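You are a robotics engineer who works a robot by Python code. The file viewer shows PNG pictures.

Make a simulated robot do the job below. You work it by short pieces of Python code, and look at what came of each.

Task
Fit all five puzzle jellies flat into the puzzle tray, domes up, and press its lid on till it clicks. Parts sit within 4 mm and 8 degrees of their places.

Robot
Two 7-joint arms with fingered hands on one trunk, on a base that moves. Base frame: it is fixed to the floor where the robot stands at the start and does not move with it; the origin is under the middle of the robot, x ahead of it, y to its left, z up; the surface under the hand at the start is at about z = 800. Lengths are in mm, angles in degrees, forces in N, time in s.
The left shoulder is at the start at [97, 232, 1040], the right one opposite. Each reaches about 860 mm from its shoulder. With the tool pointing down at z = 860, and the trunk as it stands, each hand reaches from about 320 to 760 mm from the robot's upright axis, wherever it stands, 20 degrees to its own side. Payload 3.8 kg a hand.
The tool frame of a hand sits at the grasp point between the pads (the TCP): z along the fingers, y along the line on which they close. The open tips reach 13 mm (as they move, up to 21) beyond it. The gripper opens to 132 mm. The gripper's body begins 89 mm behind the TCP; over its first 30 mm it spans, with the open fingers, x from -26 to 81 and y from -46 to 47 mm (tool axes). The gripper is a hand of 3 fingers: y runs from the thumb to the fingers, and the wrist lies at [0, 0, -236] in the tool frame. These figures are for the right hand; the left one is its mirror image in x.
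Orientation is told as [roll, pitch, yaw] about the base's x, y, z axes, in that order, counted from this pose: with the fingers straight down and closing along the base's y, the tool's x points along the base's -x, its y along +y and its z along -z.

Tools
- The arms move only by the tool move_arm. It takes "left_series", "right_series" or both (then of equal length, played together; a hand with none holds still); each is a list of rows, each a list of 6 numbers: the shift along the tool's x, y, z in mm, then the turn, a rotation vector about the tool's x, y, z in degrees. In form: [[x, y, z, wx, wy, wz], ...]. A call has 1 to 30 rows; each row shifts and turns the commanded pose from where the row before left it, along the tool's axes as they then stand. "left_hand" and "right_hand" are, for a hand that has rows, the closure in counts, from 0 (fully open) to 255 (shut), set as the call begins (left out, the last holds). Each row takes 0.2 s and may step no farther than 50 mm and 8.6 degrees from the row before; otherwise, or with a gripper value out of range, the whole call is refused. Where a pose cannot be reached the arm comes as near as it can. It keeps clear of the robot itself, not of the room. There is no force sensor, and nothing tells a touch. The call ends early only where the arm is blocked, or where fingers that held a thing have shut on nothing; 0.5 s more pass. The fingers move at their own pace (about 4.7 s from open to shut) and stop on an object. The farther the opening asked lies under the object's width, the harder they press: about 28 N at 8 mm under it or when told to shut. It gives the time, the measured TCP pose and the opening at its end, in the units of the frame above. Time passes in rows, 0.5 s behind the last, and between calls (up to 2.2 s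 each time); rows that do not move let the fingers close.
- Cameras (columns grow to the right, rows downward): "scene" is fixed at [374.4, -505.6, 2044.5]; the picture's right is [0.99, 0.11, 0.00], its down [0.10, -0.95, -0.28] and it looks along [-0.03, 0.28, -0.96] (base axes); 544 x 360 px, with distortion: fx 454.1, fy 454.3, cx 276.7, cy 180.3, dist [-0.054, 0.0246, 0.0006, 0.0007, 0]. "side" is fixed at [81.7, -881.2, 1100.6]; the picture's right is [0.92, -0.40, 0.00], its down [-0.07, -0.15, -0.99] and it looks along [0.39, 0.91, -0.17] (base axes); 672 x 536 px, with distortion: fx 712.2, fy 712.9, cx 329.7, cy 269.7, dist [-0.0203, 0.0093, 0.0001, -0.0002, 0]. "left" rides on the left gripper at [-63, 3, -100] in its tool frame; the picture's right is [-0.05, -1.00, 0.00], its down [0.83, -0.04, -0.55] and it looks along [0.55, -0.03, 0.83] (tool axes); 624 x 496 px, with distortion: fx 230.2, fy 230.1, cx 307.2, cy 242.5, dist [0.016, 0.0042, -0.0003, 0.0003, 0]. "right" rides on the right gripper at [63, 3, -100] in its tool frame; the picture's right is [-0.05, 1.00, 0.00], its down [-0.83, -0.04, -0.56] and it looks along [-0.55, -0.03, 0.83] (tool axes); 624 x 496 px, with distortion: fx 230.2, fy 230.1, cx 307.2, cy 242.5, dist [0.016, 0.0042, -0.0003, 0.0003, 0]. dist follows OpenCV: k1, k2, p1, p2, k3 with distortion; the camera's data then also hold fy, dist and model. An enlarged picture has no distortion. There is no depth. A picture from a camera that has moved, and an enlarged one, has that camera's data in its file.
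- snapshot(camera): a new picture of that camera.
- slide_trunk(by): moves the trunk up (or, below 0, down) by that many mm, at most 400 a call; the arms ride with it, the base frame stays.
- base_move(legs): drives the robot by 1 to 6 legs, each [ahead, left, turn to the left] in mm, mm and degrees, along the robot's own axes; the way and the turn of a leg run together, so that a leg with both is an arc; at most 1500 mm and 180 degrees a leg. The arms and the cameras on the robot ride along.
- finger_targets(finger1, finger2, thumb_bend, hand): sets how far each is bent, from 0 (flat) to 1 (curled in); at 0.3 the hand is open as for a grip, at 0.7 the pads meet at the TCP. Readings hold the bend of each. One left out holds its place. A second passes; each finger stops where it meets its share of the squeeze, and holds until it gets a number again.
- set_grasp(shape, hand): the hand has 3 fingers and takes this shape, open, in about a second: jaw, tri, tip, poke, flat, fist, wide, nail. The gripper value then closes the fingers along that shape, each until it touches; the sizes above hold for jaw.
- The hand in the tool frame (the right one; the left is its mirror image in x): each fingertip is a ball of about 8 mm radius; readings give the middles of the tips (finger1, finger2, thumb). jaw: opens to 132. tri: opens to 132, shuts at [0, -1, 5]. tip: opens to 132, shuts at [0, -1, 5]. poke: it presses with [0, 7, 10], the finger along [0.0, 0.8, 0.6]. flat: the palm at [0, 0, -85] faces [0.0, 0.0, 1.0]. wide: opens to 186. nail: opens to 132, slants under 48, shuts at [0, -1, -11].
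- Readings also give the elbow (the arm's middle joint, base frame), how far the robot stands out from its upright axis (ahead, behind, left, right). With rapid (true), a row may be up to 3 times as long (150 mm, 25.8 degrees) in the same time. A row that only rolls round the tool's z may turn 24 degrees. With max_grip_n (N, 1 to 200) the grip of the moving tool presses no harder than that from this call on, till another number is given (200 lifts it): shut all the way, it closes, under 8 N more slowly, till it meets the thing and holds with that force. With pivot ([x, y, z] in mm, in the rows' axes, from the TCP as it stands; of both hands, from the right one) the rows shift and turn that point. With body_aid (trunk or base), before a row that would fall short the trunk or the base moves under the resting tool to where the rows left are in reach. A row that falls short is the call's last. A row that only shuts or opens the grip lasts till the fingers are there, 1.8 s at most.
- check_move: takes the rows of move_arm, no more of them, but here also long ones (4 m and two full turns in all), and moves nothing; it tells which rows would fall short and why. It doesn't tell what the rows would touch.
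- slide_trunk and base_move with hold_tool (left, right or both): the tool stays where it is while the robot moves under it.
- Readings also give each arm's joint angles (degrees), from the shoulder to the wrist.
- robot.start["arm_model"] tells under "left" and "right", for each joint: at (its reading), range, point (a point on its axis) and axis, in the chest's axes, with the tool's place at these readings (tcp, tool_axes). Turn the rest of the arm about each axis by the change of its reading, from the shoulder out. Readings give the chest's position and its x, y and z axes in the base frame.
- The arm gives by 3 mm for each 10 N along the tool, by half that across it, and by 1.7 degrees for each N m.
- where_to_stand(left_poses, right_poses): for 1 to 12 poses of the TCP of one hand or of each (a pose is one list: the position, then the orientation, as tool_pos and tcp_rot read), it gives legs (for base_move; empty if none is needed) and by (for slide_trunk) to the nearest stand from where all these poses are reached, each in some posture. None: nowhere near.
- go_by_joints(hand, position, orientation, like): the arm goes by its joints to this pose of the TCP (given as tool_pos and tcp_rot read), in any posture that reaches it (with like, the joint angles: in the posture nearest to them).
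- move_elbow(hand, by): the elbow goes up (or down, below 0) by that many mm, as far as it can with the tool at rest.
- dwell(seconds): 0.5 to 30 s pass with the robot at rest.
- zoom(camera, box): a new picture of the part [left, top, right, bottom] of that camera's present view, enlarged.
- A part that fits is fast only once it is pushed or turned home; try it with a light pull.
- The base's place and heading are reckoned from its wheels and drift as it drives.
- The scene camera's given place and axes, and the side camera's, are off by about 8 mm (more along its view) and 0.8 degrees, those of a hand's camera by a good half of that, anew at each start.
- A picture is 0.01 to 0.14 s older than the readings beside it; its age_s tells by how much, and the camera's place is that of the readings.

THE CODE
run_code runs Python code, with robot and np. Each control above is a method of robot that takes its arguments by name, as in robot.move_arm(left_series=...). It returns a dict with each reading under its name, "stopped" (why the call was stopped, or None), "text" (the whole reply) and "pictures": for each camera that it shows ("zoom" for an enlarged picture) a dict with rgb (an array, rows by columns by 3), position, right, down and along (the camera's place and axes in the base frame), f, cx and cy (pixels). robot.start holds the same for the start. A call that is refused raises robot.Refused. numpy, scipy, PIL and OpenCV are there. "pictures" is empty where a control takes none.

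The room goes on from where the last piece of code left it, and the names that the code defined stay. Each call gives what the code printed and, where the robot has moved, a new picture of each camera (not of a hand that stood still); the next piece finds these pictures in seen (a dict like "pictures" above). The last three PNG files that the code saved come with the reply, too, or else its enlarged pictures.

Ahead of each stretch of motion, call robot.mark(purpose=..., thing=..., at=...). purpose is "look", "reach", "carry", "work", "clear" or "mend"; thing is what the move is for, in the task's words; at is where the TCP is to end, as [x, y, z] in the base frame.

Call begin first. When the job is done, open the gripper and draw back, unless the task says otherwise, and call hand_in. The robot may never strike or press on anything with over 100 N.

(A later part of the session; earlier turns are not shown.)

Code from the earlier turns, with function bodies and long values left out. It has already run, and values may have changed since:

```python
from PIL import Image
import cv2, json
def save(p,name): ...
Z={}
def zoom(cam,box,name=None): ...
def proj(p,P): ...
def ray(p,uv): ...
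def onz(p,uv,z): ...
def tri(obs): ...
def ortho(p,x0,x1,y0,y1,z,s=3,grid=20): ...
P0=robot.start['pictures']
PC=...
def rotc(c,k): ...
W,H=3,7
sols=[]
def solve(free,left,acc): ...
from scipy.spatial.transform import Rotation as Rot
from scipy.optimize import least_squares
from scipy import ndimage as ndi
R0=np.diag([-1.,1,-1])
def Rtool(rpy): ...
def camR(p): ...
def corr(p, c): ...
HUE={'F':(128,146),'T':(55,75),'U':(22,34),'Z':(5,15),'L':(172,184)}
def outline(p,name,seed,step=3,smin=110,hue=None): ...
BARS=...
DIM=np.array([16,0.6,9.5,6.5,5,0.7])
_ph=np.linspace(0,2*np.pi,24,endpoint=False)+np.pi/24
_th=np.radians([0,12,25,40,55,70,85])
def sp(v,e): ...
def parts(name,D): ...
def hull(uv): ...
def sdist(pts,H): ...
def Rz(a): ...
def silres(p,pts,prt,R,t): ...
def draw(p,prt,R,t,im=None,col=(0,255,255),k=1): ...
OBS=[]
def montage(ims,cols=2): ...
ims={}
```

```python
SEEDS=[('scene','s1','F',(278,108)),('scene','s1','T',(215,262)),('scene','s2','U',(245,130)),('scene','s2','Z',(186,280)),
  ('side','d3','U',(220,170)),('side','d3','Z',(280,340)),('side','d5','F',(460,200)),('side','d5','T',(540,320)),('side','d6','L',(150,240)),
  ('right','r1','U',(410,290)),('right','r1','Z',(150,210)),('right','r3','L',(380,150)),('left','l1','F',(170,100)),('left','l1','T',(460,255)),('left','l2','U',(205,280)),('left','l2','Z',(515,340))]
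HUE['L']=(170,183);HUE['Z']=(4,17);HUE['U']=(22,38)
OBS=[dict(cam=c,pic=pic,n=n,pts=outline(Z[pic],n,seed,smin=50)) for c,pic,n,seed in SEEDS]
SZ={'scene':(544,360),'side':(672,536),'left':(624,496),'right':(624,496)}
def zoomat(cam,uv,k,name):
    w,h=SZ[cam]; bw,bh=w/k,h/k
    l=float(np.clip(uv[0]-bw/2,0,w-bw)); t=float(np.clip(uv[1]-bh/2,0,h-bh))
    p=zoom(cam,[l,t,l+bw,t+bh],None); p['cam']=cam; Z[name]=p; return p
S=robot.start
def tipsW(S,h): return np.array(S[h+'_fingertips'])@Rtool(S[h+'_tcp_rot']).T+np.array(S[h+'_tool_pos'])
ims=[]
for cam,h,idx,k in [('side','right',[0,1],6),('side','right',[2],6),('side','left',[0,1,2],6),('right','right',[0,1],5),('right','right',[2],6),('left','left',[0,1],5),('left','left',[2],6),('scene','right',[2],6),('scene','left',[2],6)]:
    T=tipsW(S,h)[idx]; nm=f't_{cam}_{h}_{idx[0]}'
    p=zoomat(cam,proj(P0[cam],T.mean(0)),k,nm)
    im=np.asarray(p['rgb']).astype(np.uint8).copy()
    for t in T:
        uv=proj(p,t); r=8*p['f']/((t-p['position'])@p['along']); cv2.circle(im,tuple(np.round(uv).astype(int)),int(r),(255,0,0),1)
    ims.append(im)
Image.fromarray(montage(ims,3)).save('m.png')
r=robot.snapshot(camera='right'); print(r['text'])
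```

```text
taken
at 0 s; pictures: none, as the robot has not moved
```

View /workdir/runs/start0/m.png

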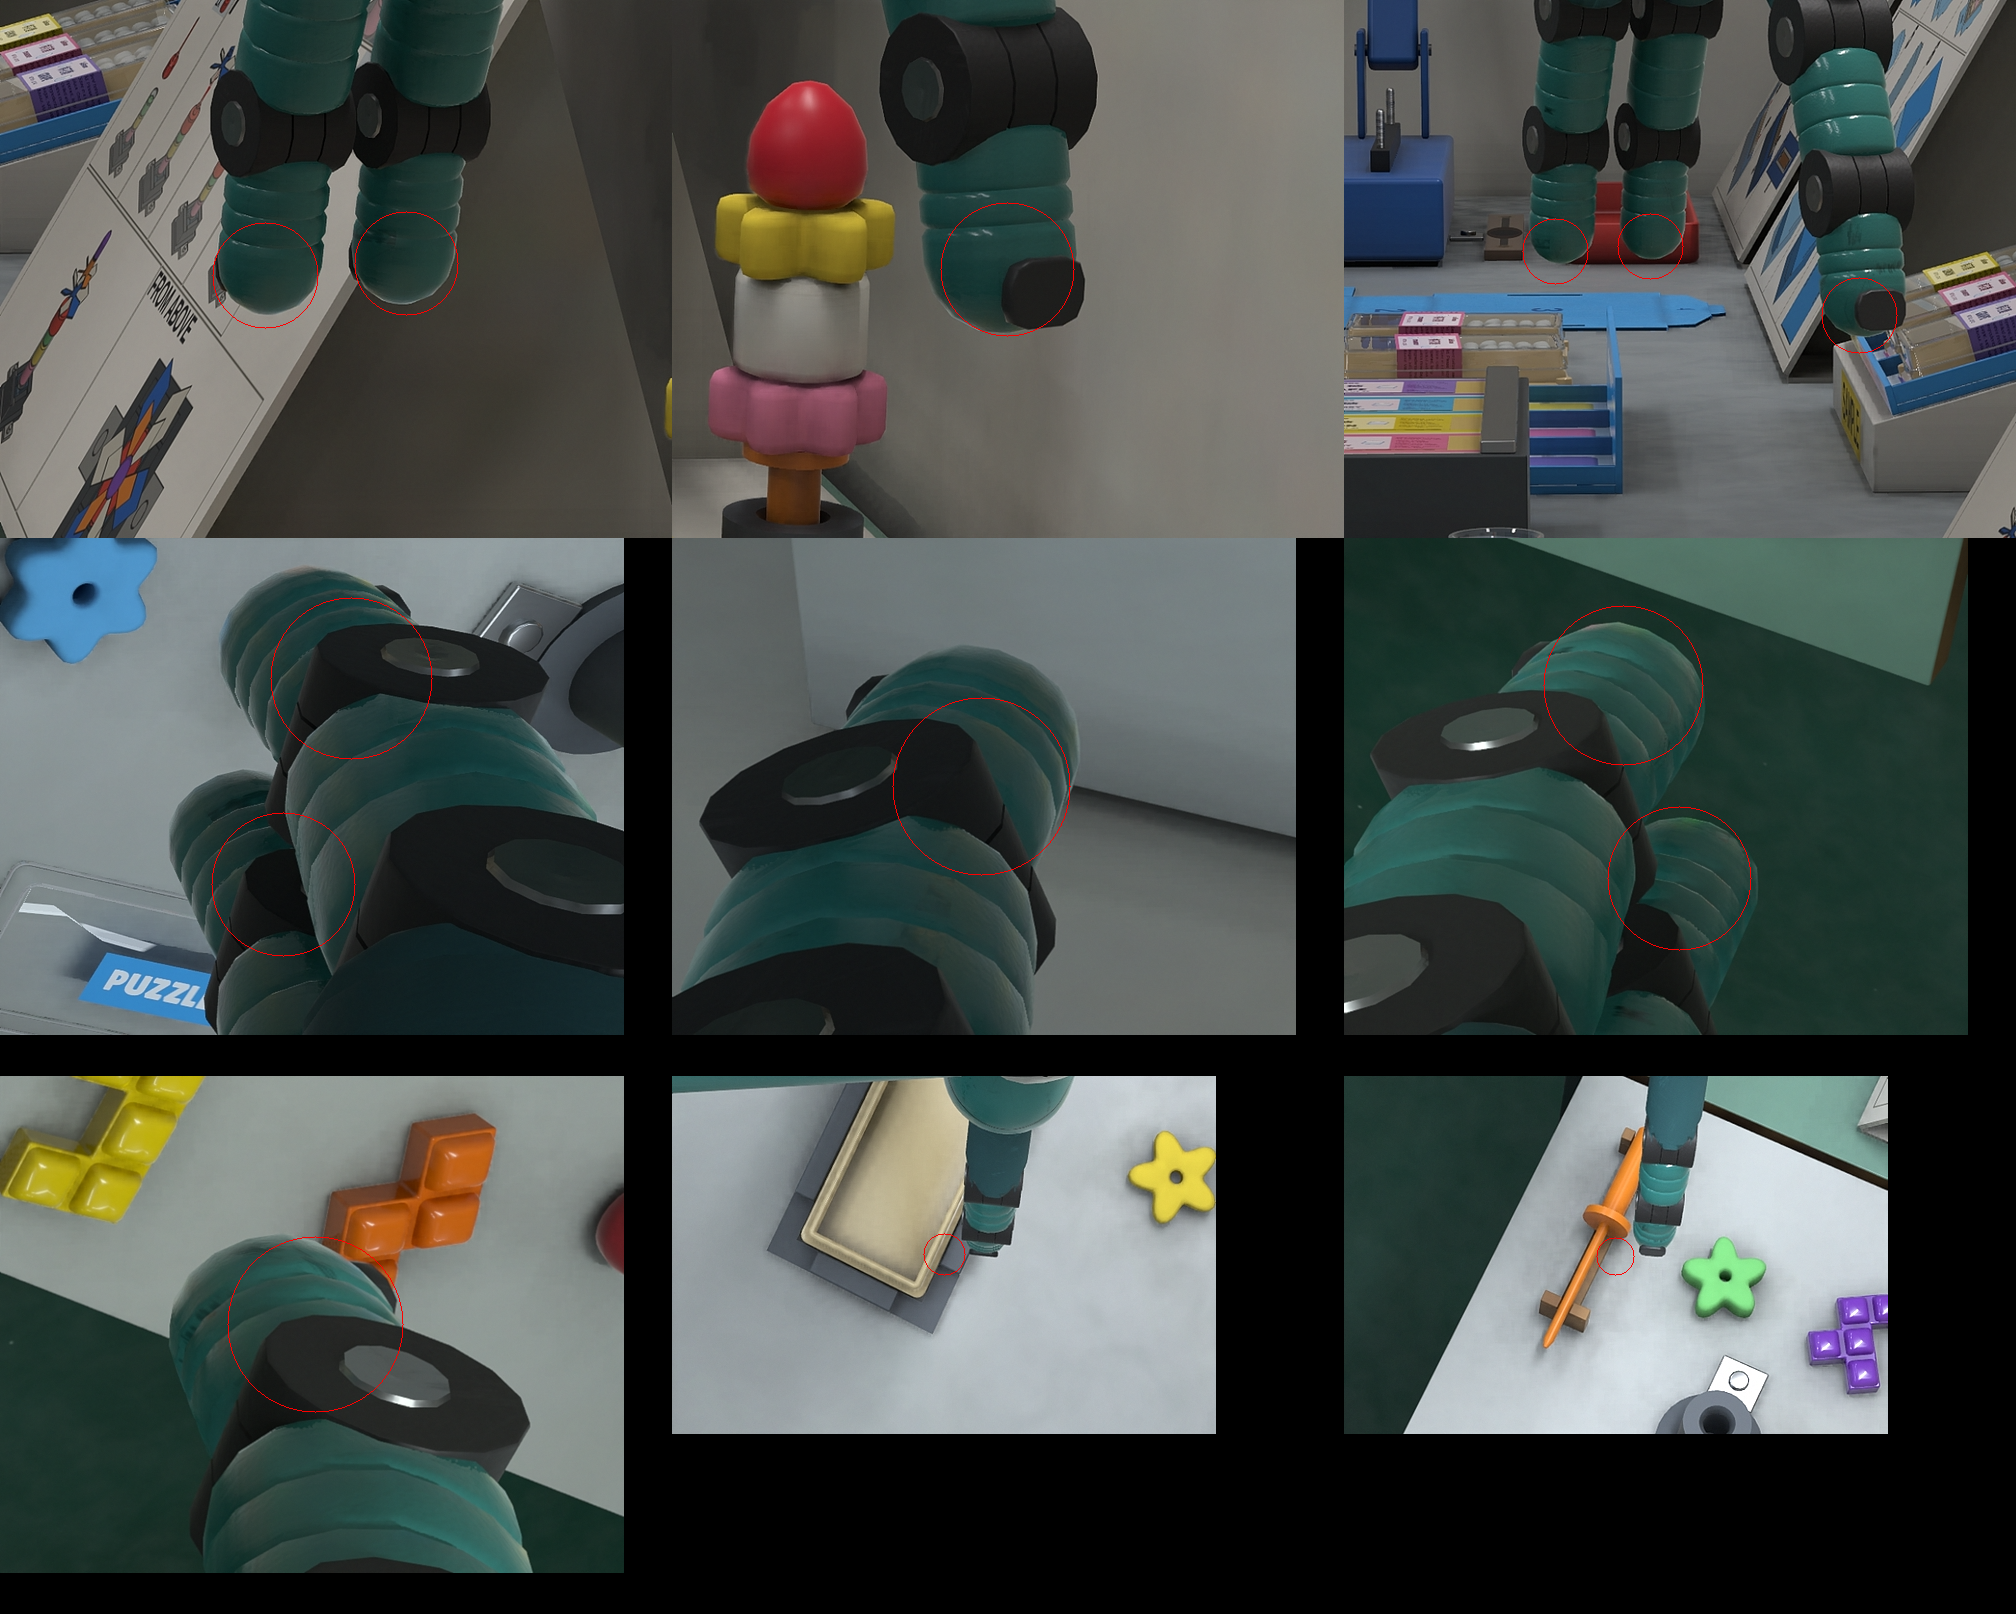

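```python
TR=tipsW(S,'right');TL=tipsW(S,'left')
TIPC=[('t_side_right_0',(271,262),TR[0],.5),('t_side_right_0',(406,253),TR[1],.5),('t_side_right_2',(329,255),TR[2],.5),
 ('t_side_left_0',(310,229),TL[0],.7),('t_side_left_0',(217,232),TL[1],.7),('t_side_left_0',(517,296),TL[2],.7),
 ('t_scene_right_2',(313,160),TR[2],1.5),('t_scene_left_2',(310,156),TL[2],1.5)]
TIPT=[('t_right_right_0',[(222,100),(250,52),(300,30)],TR[0],8.3),('t_right_right_0',[(170,285),(195,250),(240,232)],TR[1],8.3),('t_right_right_2',[(258,116),(328,110),(378,142),(407,200)],TR[2],9.3),
 ('t_left_left_0',[(231,98),(276,85),(326,107),(359,165)],TL[0],8.3),('t_left_left_0',[(346,280),(391,297),(413,340)],TL[1],8.3),('t_left_left_2',[(172,254),(205,189),(270,160)],TL[2],9.3)]
for k in Z:
    if 'cam' not in Z[k]: Z[k]['cam']={'s':'scene','d':'side','r':'right','l':'left'}[k[0]]
LM={'pink':[('s0',(295.5,252)),('r3',(430.5,396)),('d6',(450,76))],'ystar':[('t_scene_right_2',(504,101)),('r3',(130,222)),('d6',(491,348))],
    'white':[('s2',(457.5,228)),('d5',(465,364)),('l1',(608,452))],'gstar':[('s1',(164,51.5)),('d5',(124,155)),('l1',(53,377))],'post':[('s1',(156,176)),('d5',(288,146)),('l1',(349,404))],
    'blue':[('s0',(236.5,198.5)),('t_right_right_0',(84,56)),('d0',(312,284))]}
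CAMS=['scene','side','right','left'];NS=list('FTUZL')
def unpack(x):
    C={c:x[6*i:6*i+6] for i,c in enumerate(CAMS)}; PP={n:x[24+3*i:27+3*i] for i,n in enumerate(NS)}
    return C,PP,x[39],x[40:46],{n:x[46+3*i:49+3*i] for i,n in enumerate(LM)}
def rho(r,s): return np.sign(r)*np.sqrt(np.log1p((r/s)**2))
def ptres(p,uv,X): return (proj(p,X)-uv)*((X-p['position'])@p['along'])/p['f']
def fun(x,s,use=True):
    C,PP,zt,D,L=unpack(x); r=[]
    cp=lambda k:corr(Z[k],C[Z[k]['cam']])
    for c in CAMS: r.append(C[c]/(np.array([6,6,10,.5,.5,.5])*(1 if c in('scene','side') else .55)))
    for k,uv,X,sg in TIPC: r.append(ptres(cp(k),uv,X)/sg)
    for k,uvs,X,rad in TIPT:
        p=cp(k); r.append((np.linalg.norm(np.cross(X-p['position'],ray(p,uvs)),axis=1)-rad)/.8)
    for n in LM:
        for k,uv in LM[n]: r.append(ptres(cp(k),uv,L[n])/(1 if k in('s0',) else .4))
    r.append((D-DIM)/[2,1,2,1,2,.2])
    if use:
        for o in OBS:
            q=PP[o['n']]; r.append(.5*rho(silres(cp(o['pic']),o['pts'],parts(o['n'],D),Rz(q[2]),np.array([q[0],q[1],zt])),s))
    return np.concatenate(r)
x=np.r_[np.zeros(24),552,-56,10,523,-148,-20,372,-166,-13,353,-250,11,466,-372,23,800,DIM,np.concatenate([tri([(Z[k],uv) for k,uv in v])[0] for v in LM.values()])]
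x=least_squares(fun,x,args=(1,False)).x
print(unpack(x))
for s in (3,.7,.2):
    x=least_squares(fun,x,args=(s,),max_nfev=15).x
XBA=x;C,PP,ZT,DIMF,LMX=unpack(x)
for v in unpack(x): print(v)
ims={}
for o in OBS:
    p=corr(Z[o['pic']],C[o['cam']]);q=PP[o['n']];t=np.array([q[0],q[1],ZT])
    ims[o['pic']]=draw(p,parts(o['n'],DIMF),Rz(q[2]),t,ims.get(o['pic']))
    print(o['pic'],o['n'],np.median(np.abs(silres(p,o['pts'],parts(o['n'],DIMF),Rz(q[2]),t))).round(2))
Image.fromarray(montage(list(ims.values()),3)).save('m.png')
```

```text
({'scene': array([-3.28,  0.64,  1.87, -0.42, -0.64,  0.25]), 'side': array([-1.78, -2.28, -6.39, -0.39,  0.06, -0.  ]), 'right': array([ 2.09,  2.91, -2.37, -0.37,  0.15,  0.13]), 'left': array([ 1.21, -1.86, -1.77, -0.22,  0.14,  0.21])}, {'F': array([ 20988.89, -16076.9 ,  -2467.02]), 'T': array([15107.53, 11041.58, 11636.07]), 'U': array([  9995.16, -11235.92, -10019.69]), 'Z': array([ 4105.61, 14317.13,   478.3 ]), 'L': array([ 3181.02,   406.81, -2998.7 ])}, np.float64(-1946.3638470063252), array([16. ,  0.6,  9.5,  6.5,  5. ,  0.7]), {'pink': array([ 550.44, -351.77,  814.33]), 'ystar': array([ 485.08, -439.2 ,  813.19]), 'white': array([ 475.54, -207.33,  822.93]), 'gstar': array([486.7 , -31.68, 814.28]), 'post': array([ 485.48, -114.55,  839.97]), 'blue': array([ 450.08, -275.14,  815.17])})
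{'scene': array([-3.82,  7.38,  3.  , -0.13, -0.59,  0.23]), 'side': array([-1.9 , -1.16, -5.41, -0.31,  0.09, -0.19]), 'right': array([ 2.16,  2.52, -2.39, -0.55,  0.11,  0.17]), 'left': array([-0.  , -1.59, -1.4 , -0.11,  0.48,  0.31])}
{'F': array([ 20988.71, -16076.5 ,  -2459.12]), 'T': array([15107.19, 11041.59, 11664.66]), 'U': array([  9994.39, -11236.4 , -10036.34]), 'Z': array([ 4105.34, 14316.75,   446.03]), 'L': array([ 3179.02,   407.34, -2995.96])}
-1946.16601032522
[16.39  0.55  9.54  6.55  4.27  0.7 ]
{'pink': array([ 550.56, -352.04,  815.34]), 'ystar': array([ 485.34, -439.26,  813.95]), 'white': array([ 475.95, -207.84,  823.67]), 'gstar': array([487.06, -32.08, 814.93]), 'post': array([ 485.82, -114.92,  840.49]), 'blue': array([ 450.5 , -275.44,  815.74])}
s1 F 5631.91
s1 T 12538.18
s2 U 2596.48
s2 Z 13506.84
d3 U 10199.92
d3 Z 3434.06
d5 F 17415.06
d5 T 6344.65
d6 L 1923.05
r1 U 14778.59
r1 Z 7490.44
r3 L 1216.83
l1 F 22322.76
l1 T 16268.29
l2 U 4408.92
code8:64: RuntimeWarning: invalid value encountered in cast
  Hh=(hull(proj(p,q@R.T+t))+.5)*k-.5; cv2.polylines(im,[np.round(Hh*16).astype(np.int32)],True,col,1,cv2.LINE_AA,4)
l2 Z 0.0
at 0 s; pictures: none, as the robot has not moved
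```

View /workdir/runs/start0/m.png

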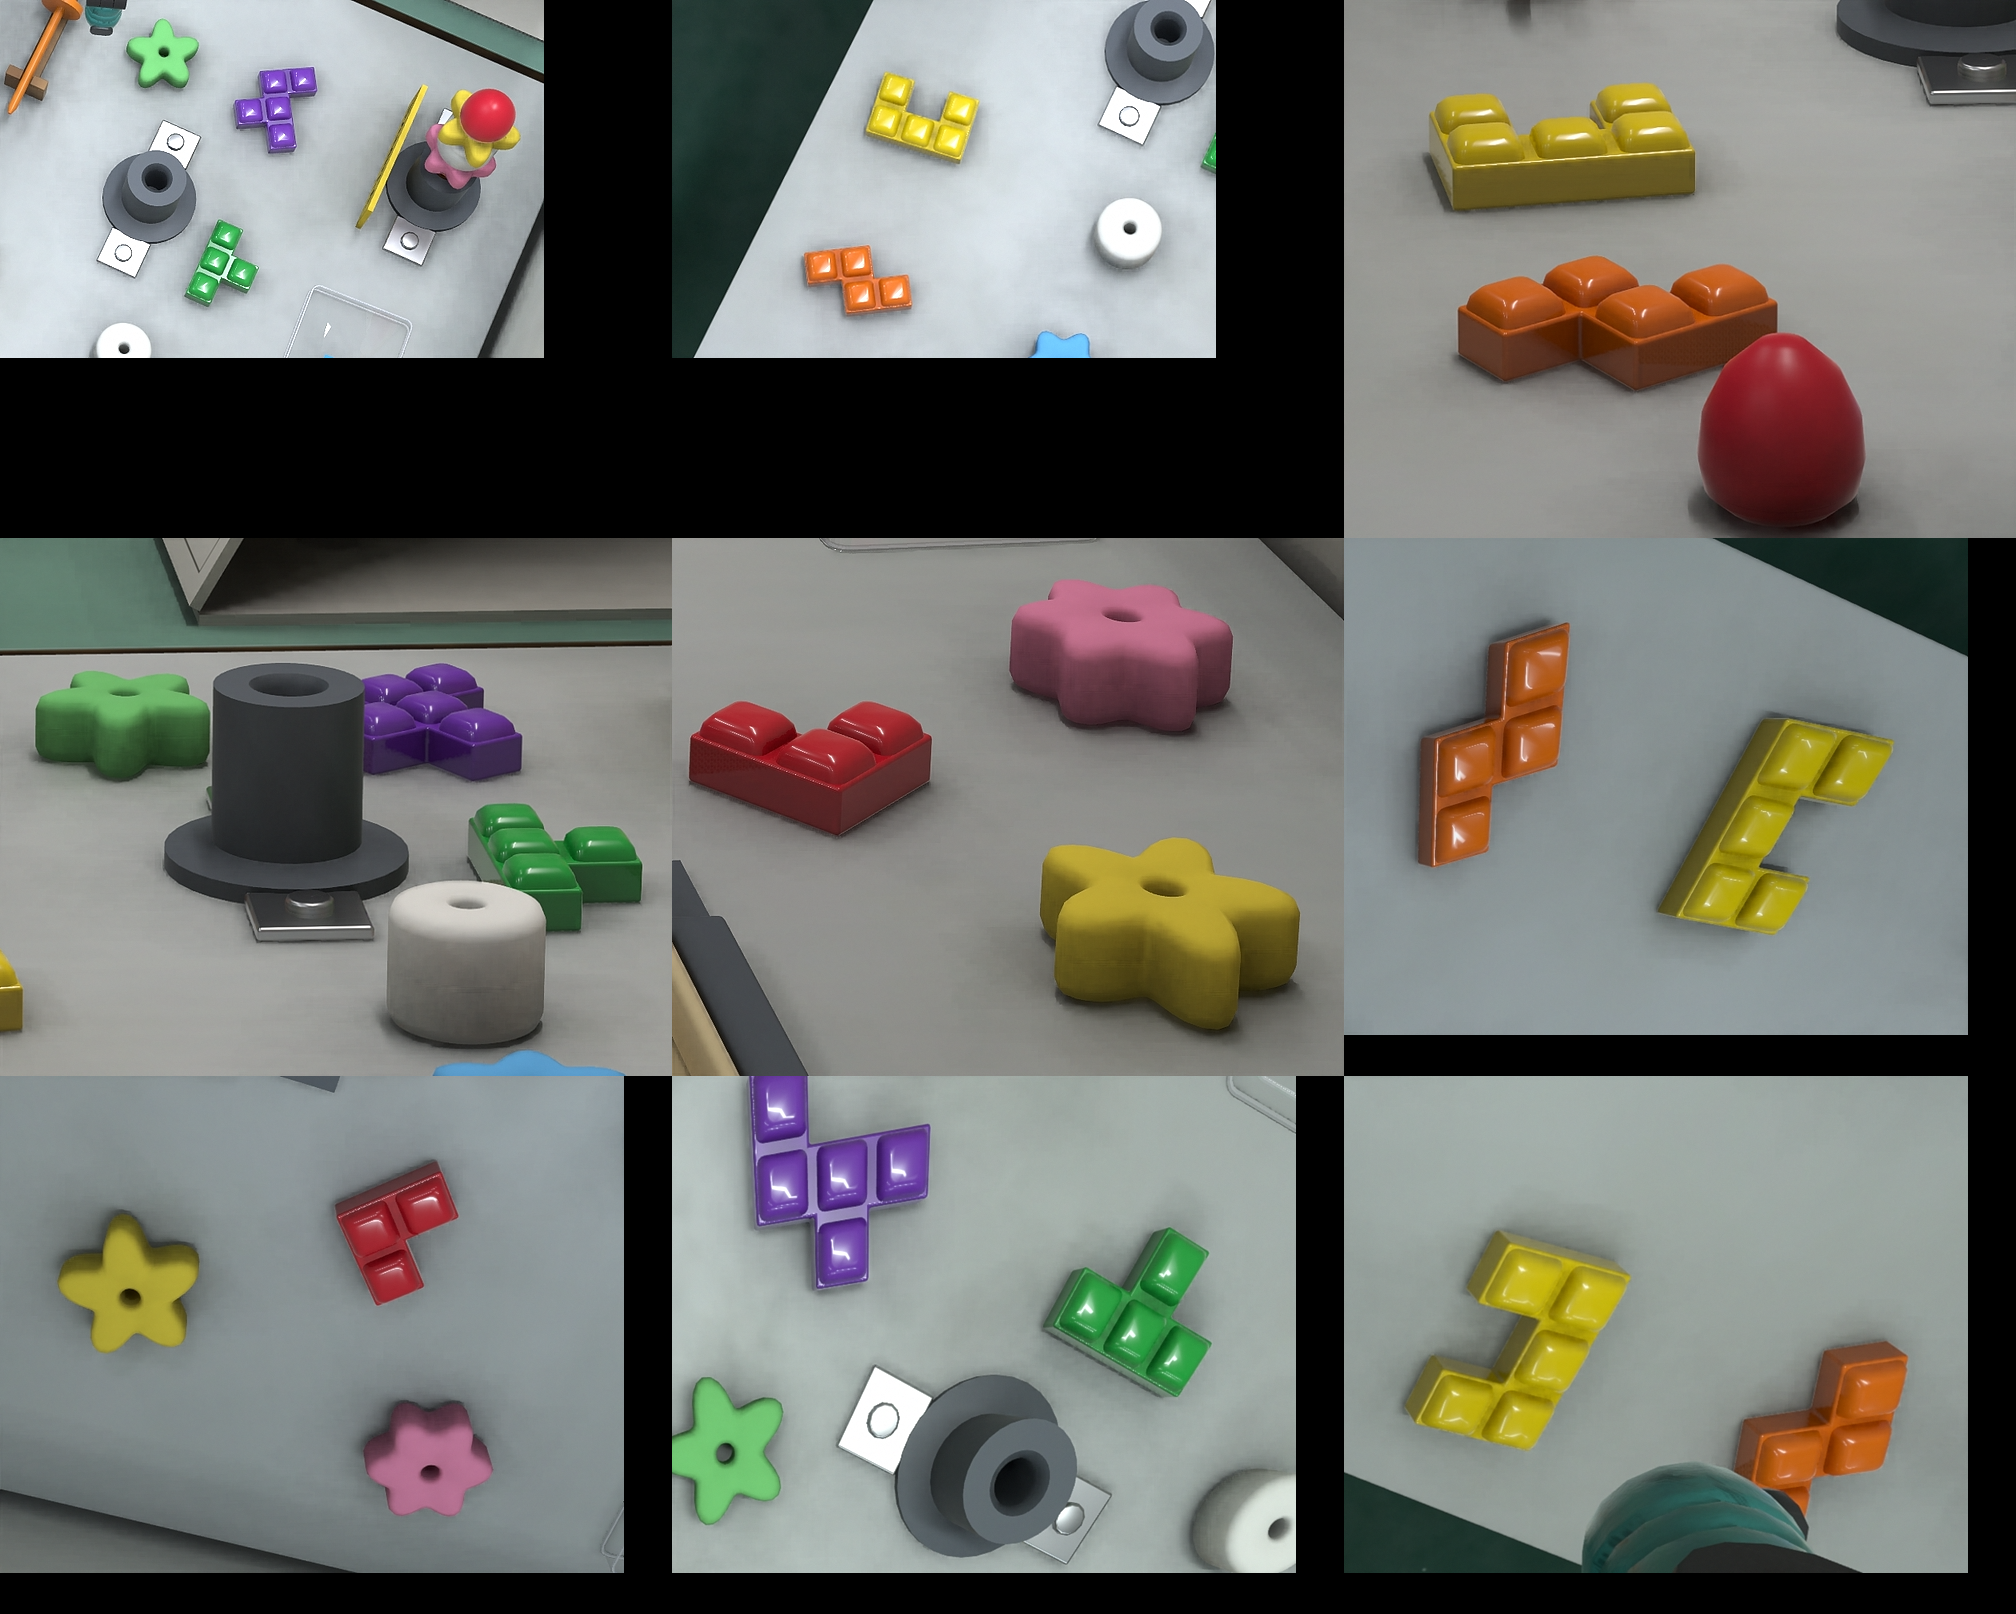

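```python
x=least_squares(fun,x,args=(1,False)).x
C=unpack(x)[0]
cp=lambda k:corr(Z[k],C[Z[k]['cam']])
ini=[]
for k,uv,a in [('s1',(278,108),10),('s1',(215,261),-20),('s2',(245,130),-13),('s2',(187,295),11),('r3',(372,157),23)]:
    ini+=list(onz(cp(k),uv,811)[:2])+[a]
x[24:39]=ini;x[39]=800;x[40:46]=DIM
for s in (3,.7,.2):
    x=least_squares(fun,x,args=(s,),max_nfev=15,x_scale='jac').x
XBA=x;C,PP,ZT,DIMF,LMX=unpack(x)
for v in unpack(x): print(v)
ims={}
for o in OBS:
    p=corr(Z[o['pic']],C[o['cam']]);q=PP[o['n']];t=np.array([q[0],q[1],ZT])
    ims[o['pic']]=draw(p,parts(o['n'],DIMF),Rz(q[2]),t,ims.get(o['pic']))
    print(o['pic'],o['n'],np.median(np.abs(silres(p,o['pts'],parts(o['n'],DIMF),Rz(q[2]),t))).round(2))
Image.fromarray(montage(list(ims.values()),3)).save('m.png')
```

```text
{'scene': array([-4.35,  1.54,  1.09, -0.4 , -0.59,  0.3 ]), 'side': array([-0.58, -1.81, -2.53, -0.38,  0.03, -0.1 ]), 'right': array([ 3.53,  2.44, -2.62, -0.47, -0.19,  0.16]), 'left': array([ 0.8 , -1.23, -3.39, -0.27,  0.34,  0.18])}
{'F': array([553.4 , -58.09,  10.3 ]), 'T': array([ 523.23, -150.33,  -19.38]), 'U': array([ 374.18, -167.85,  -11.94]), 'Z': array([ 354.99, -249.48,   12.62]), 'L': array([ 469.23, -371.29,   21.75])}
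800.5103801011493
[16.01  1.61  8.62  6.74  4.72  0.84]
{'pink': array([ 549.51, -352.61,  815.83]), 'ystar': array([ 484.49, -439.7 ,  814.71]), 'white': array([ 475.72, -208.4 ,  823.99]), 'gstar': array([486.92, -32.28, 814.68]), 'post': array([ 485.67, -115.38,  840.52]), 'blue': array([ 449.94, -276.1 ,  816.26])}
s1 F 0.32
s1 T 0.12
s2 U 0.13
s2 Z 0.12
d3 U 0.03
d3 Z 0.07
d5 F 0.07
d5 T 0.1
d6 L 0.02
r1 U 0.12
r1 Z 0.06
r3 L 0.07
l1 F 0.18
l1 T 0.09
l2 U 0.06
l2 Z 0.06
at 0 s; pictures: none, as the robot has not moved
```

View /workdir/runs/start0/m.png

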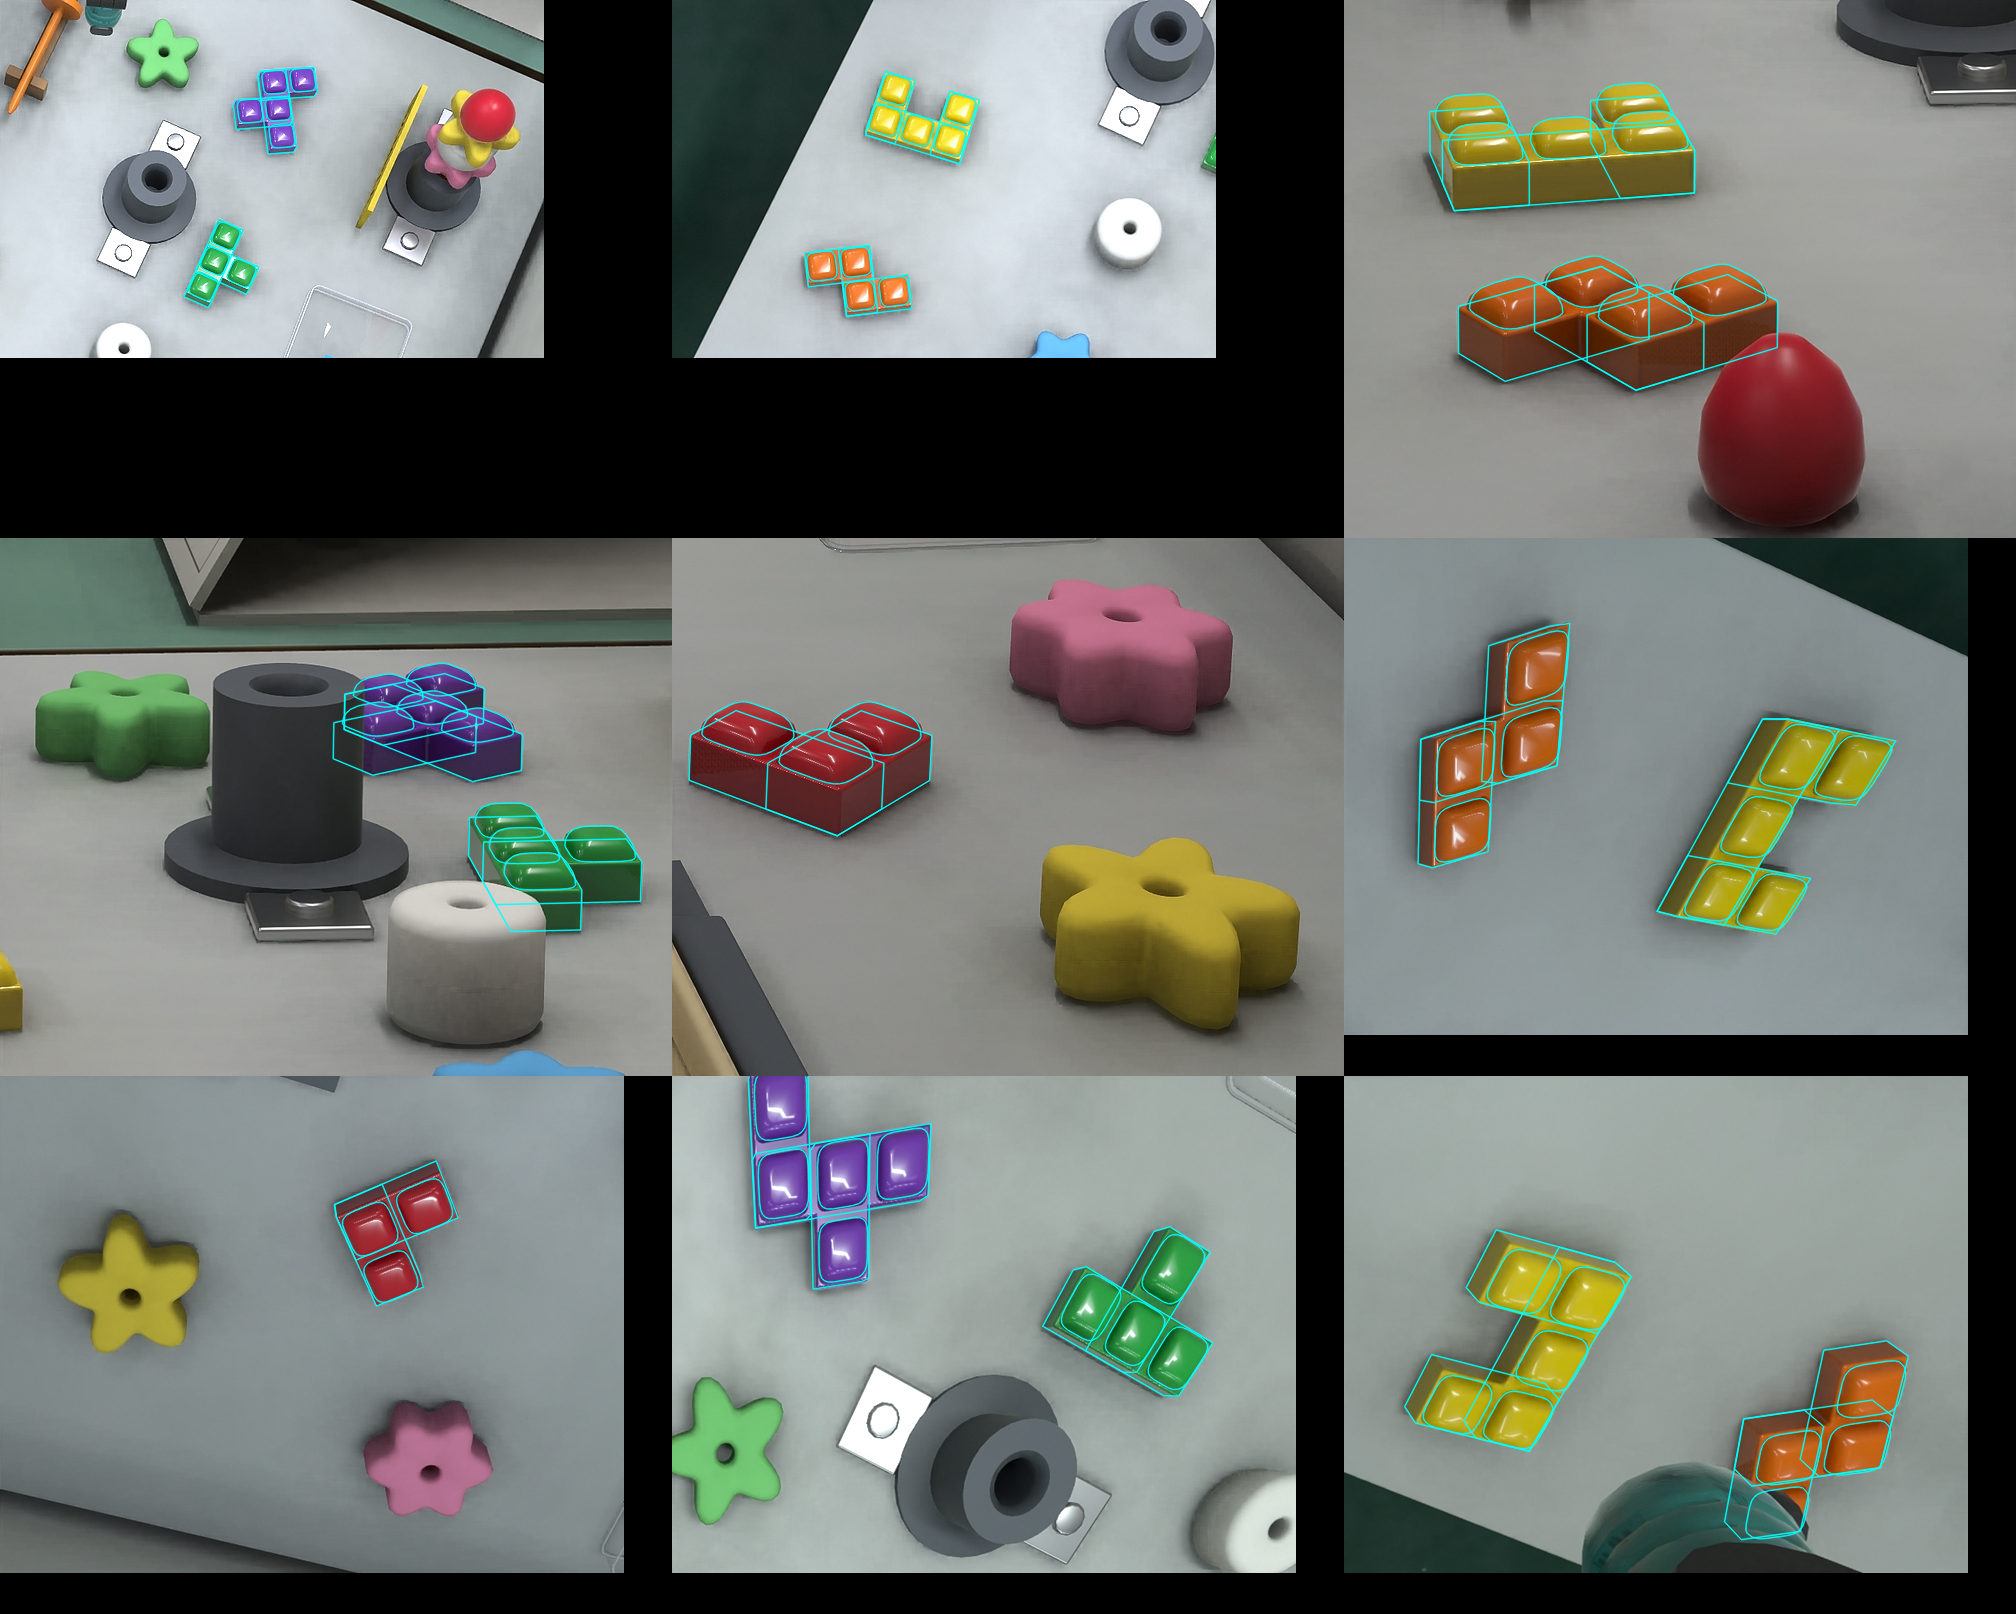

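```python
def cp(k): return corr(Z[k],C[Z[k]['cam']])
zoomat('right',(315,125),6,'r4');zoomat('right',(240,100),6,'r5');zoomat('left',(590,210),6,'l3');zoomat('left',(570,30),4,'l4');zoomat('right',(410,262),6,'r6');zoomat('side',(435,500),5.5,'d7')
Image.fromarray(montage([np.asarray(Z[k]['rgb']).astype(np.uint8) for k in ['r4','r5','l3','l4','r6','d7']],3)).save('m.png')
print('holder corners',onz(cp('r2'),[(63,33),(577,218),(484,489),(43,354)],802.5))
print('holder corner tri',tri([(cp('r2'),(577,218)),(cp('d1'),(33,240))]),tri([(cp('r2'),(484,489)),(cp('d1'),(498,228))]))
print('floor corner',tri([(cp('r2'),(503,265)),(cp('d1'),(158,273))]),tri([(cp('r2'),(454,419)),(cp('d1'),(424,265))]))
print('rim corner',tri([(cp('r2'),(517,259)),(cp('d1'),(135,221))]),tri([(cp('r2'),(461,440)),(cp('d1'),(433,214))]))
print('lid top',[tri([(cp('s4'),a),(cp('d2'),b)]) for a,b in [((247,35),(116,160)),((361,76),(372,152)),((276,313),(596,358)),((158,268),(301,370))]])
print('label',[tri([(cp('s4'),a),(cp('d2'),b)]) for a,b in [((260.5,115.5),(251,209)),((299,129.5),(347,206)),((262,228),(434,292)),((223.5,213.5),(331,296))]])
```

```text
holder corners [[ 306.02 -489.28  802.5 ]
 [ 355.46 -352.33  802.5 ]
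 [ 432.75 -380.25  802.5 ]
 [ 382.8  -517.17  802.5 ]]
holder corner tri (array([ 355.64, -352.38,  802.27]), [np.float64(0.2), np.float64(0.2)]) (array([ 433.06, -380.31,  802.1 ]), [np.float64(0.2), np.float64(0.2)])
floor corner (array([ 367.12, -374.39,  804.16]), [np.float64(1.2), np.float64(1.2)]) (array([ 410.05, -390.25,  804.27]), [np.float64(1.2), np.float64(1.2)])
rim corner (array([ 364.75, -370.91,  812.52]), [np.float64(0.9), np.float64(0.9)]) (array([ 413.99, -388.04,  811.96]), [np.float64(0.3), np.float64(0.3)])
lid top [(array([ 578.34, -160.06,  812.31]), [np.float64(0.0), np.float64(0.0)]), (array([ 632.83, -174.64,  811.47]), [np.float64(0.5), np.float64(0.5)]), (array([ 597.61, -289.64,  811.53]), [np.float64(0.4), np.float64(0.4)]), (array([ 542.63, -274.37,  812.09]), [np.float64(0.6), np.float64(0.6)])]
label [(array([ 586.04, -198.05,  812.6 ]), [np.float64(0.4), np.float64(0.4)]), (array([ 604.84, -203.41,  812.47]), [np.float64(0.4), np.float64(0.4)]), (array([ 589.65, -251.46,  812.57]), [np.float64(0.1), np.float64(0.1)]), (array([ 570.91, -245.84,  812.47]), [np.float64(0.9), np.float64(0.9)])]
at 0 s; pictures: none, as the robot has not moved
```

View /workdir/runs/start0/m.png

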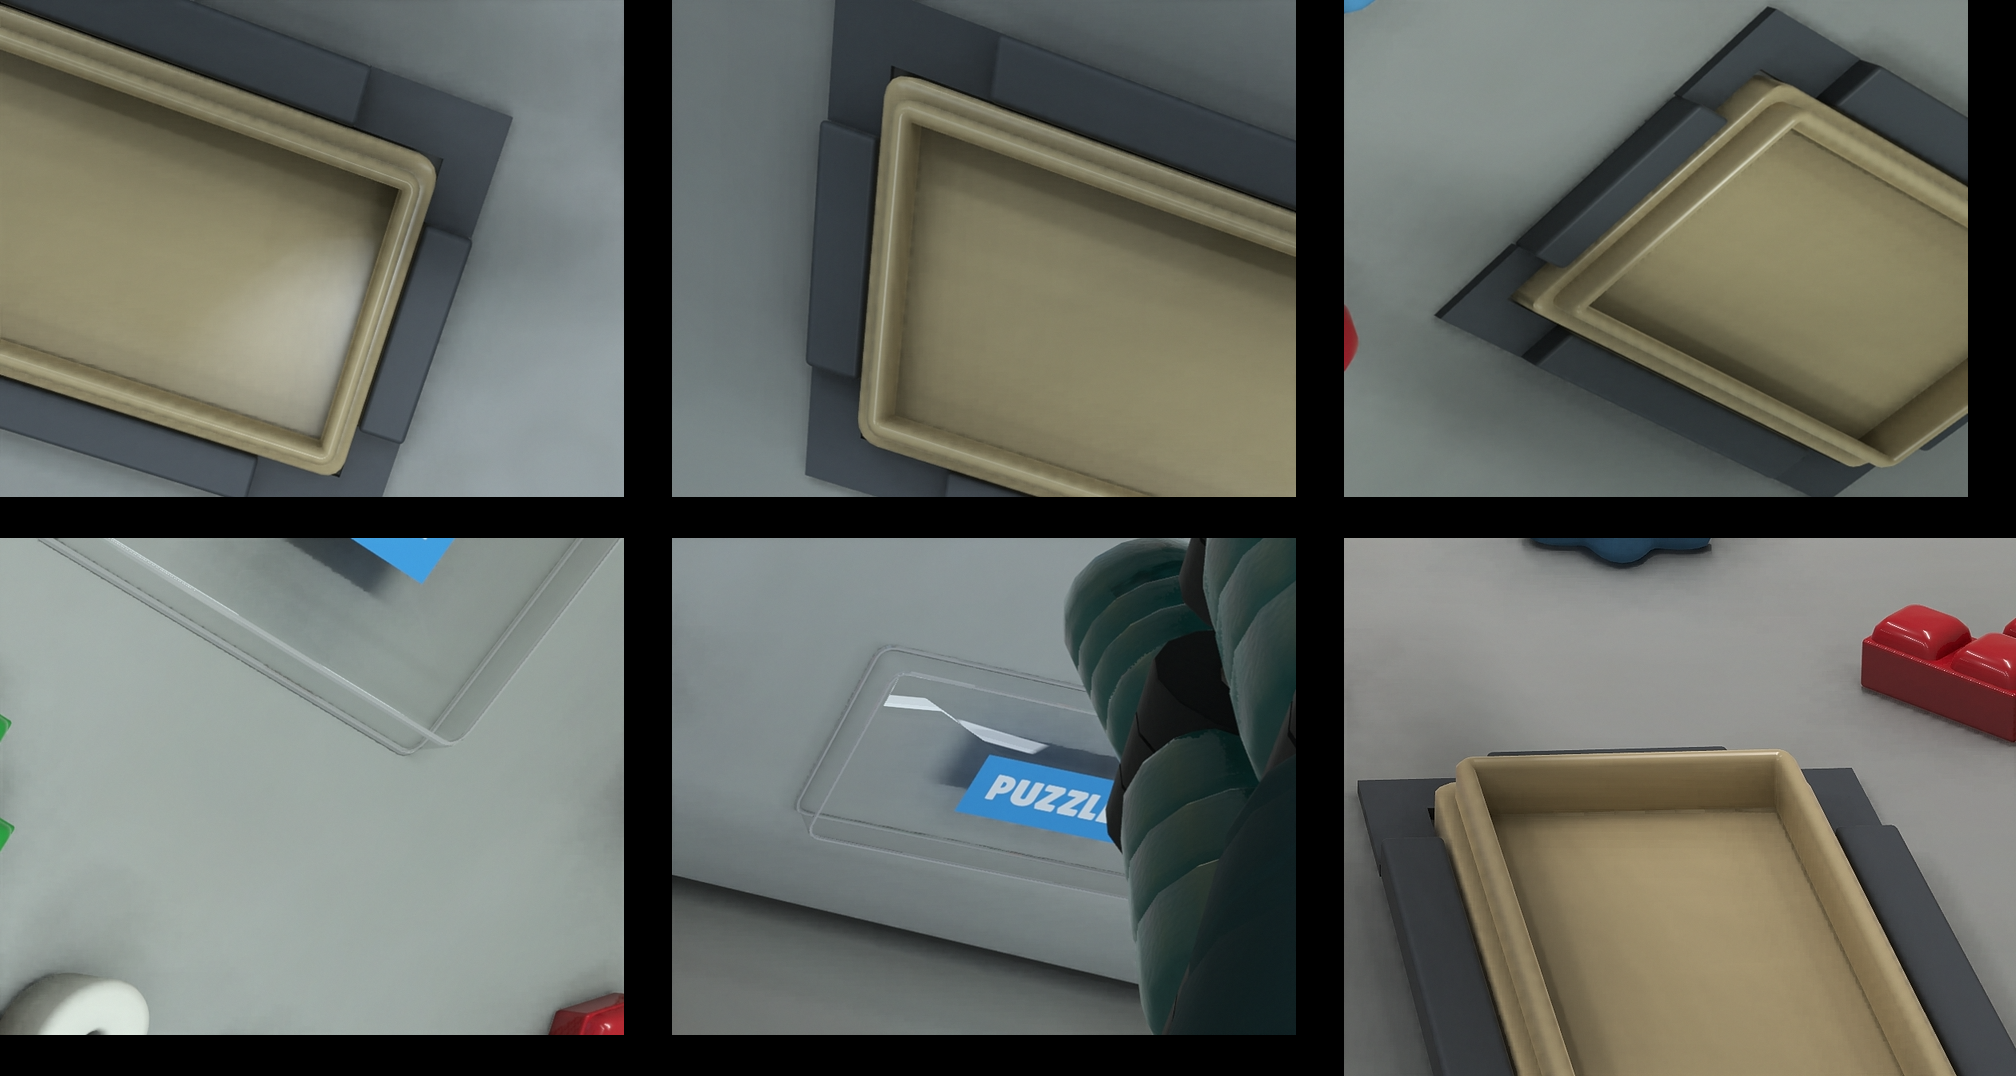

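```python
TRAY=np.array([369.3,-434.8,-19.9])
def T2W(P,T=None):
    T=TRAY if T is None else T
    return np.asarray(P,float)@Rz(T[2]).T+[T[0],T[1],ZT]
def W2T(P,T=None):
    T=TRAY if T is None else T
    return (np.asarray(P,float)-[T[0],T[1],ZT])@Rz(T[2])
def rect(a,b,z): return np.array([[-a,-b,z],[a,-b,z],[a,b,z],[-a,b,z]],float)
def poly(im,p,P,col,k=1,closed=True):
    cv2.polylines(im,[np.round(((proj(p,P)+.5)*k-.5)*16).astype(np.int32)],closed,col,1,cv2.LINE_AA,4)
def big(p,k): return cv2.resize(np.asarray(p['rgb']).astype(np.uint8),None,fx=k,fy=k,interpolation=cv2.INTER_CUBIC)
def t3(*o): 
    X,e=tri([(cp(k),uv) for k,uv in o]); return W2T(X),e
print('plate',t3(('r4',(513,117)),('l3',(97,318)),('d7',(14,243))),t3(('r2',(484,489)),('l3',(431,10)),('d7',(508,230))))
print('rim inner',t3(('r4',(401,189)),('l3',(246,306)),('d7',(129,228))))
for z in (1.5,2,2.5): print('floor',z,W2T(onz(cp('d7'),[(146,276),(431,271),(557,540)],ZT+z)),W2T(onz(cp('r4'),[(322,442),(0,338)],ZT+z)),W2T(onz(cp('r5'),[(224,418),(249,127)],ZT+z)))
ims=[]
for kname in ['r4','r5','l3','d7']:
    p=cp(kname);im=big(p,1.5)
    for a,b,z,col in [(41,73,1.8,(255,0,0)),(24,56,2,(0,255,255)),(24,56,11.5,(0,0,255)),(27,59,11.5,(0,255,0)),(29,61,7,(255,0,255))]:
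        poly(im,p,T2W(rect(a,b,z)),col,1.5)
    ims.append(im)
Image.fromarray(montage(ims,2)).save('m.png')
```

```text
plate (array([-40.68,  72.98,   1.64]), [np.float64(0.3), np.float64(0.2), np.float64(0.1)]) (array([41.34, 72.87,  1.59]), [np.float64(0.2), np.float64(0.1), np.float64(0.2)])
rim inner (array([-24.18,  55.97,  12.13]), [np.float64(0.2), np.float64(0.5), np.float64(0.3)])
floor 1.5 [[-20.78  60.6    1.5 ]
 [ 25.57  59.66   1.5 ]
 [ 25.02 -20.33   1.5 ]] [[ 25.51  57.08   1.5 ]
 [ 24.9  -11.95   1.5 ]] [[ 25.39 -56.72   1.5 ]
 [-23.65 -57.06   1.5 ]]
floor 2 [[-20.94  59.63   2.  ]
 [ 25.33  58.7    2.  ]
 [ 24.78 -21.16   2.  ]] [[ 25.39  57.03   2.  ]
 [ 24.79 -11.89   2.  ]] [[ 25.28 -56.59   2.  ]
 [-23.68 -56.93   2.  ]]
floor 2.5 [[-21.11  58.67   2.5 ]
 [ 25.09  57.73   2.5 ]
 [ 24.54 -21.99   2.5 ]] [[ 25.28  56.97   2.5 ]
 [ 24.67 -11.83   2.5 ]] [[ 25.17 -56.45   2.5 ]
 [-23.71 -56.79   2.5 ]]
at 0 s; pictures: none, as the robot has not moved
```

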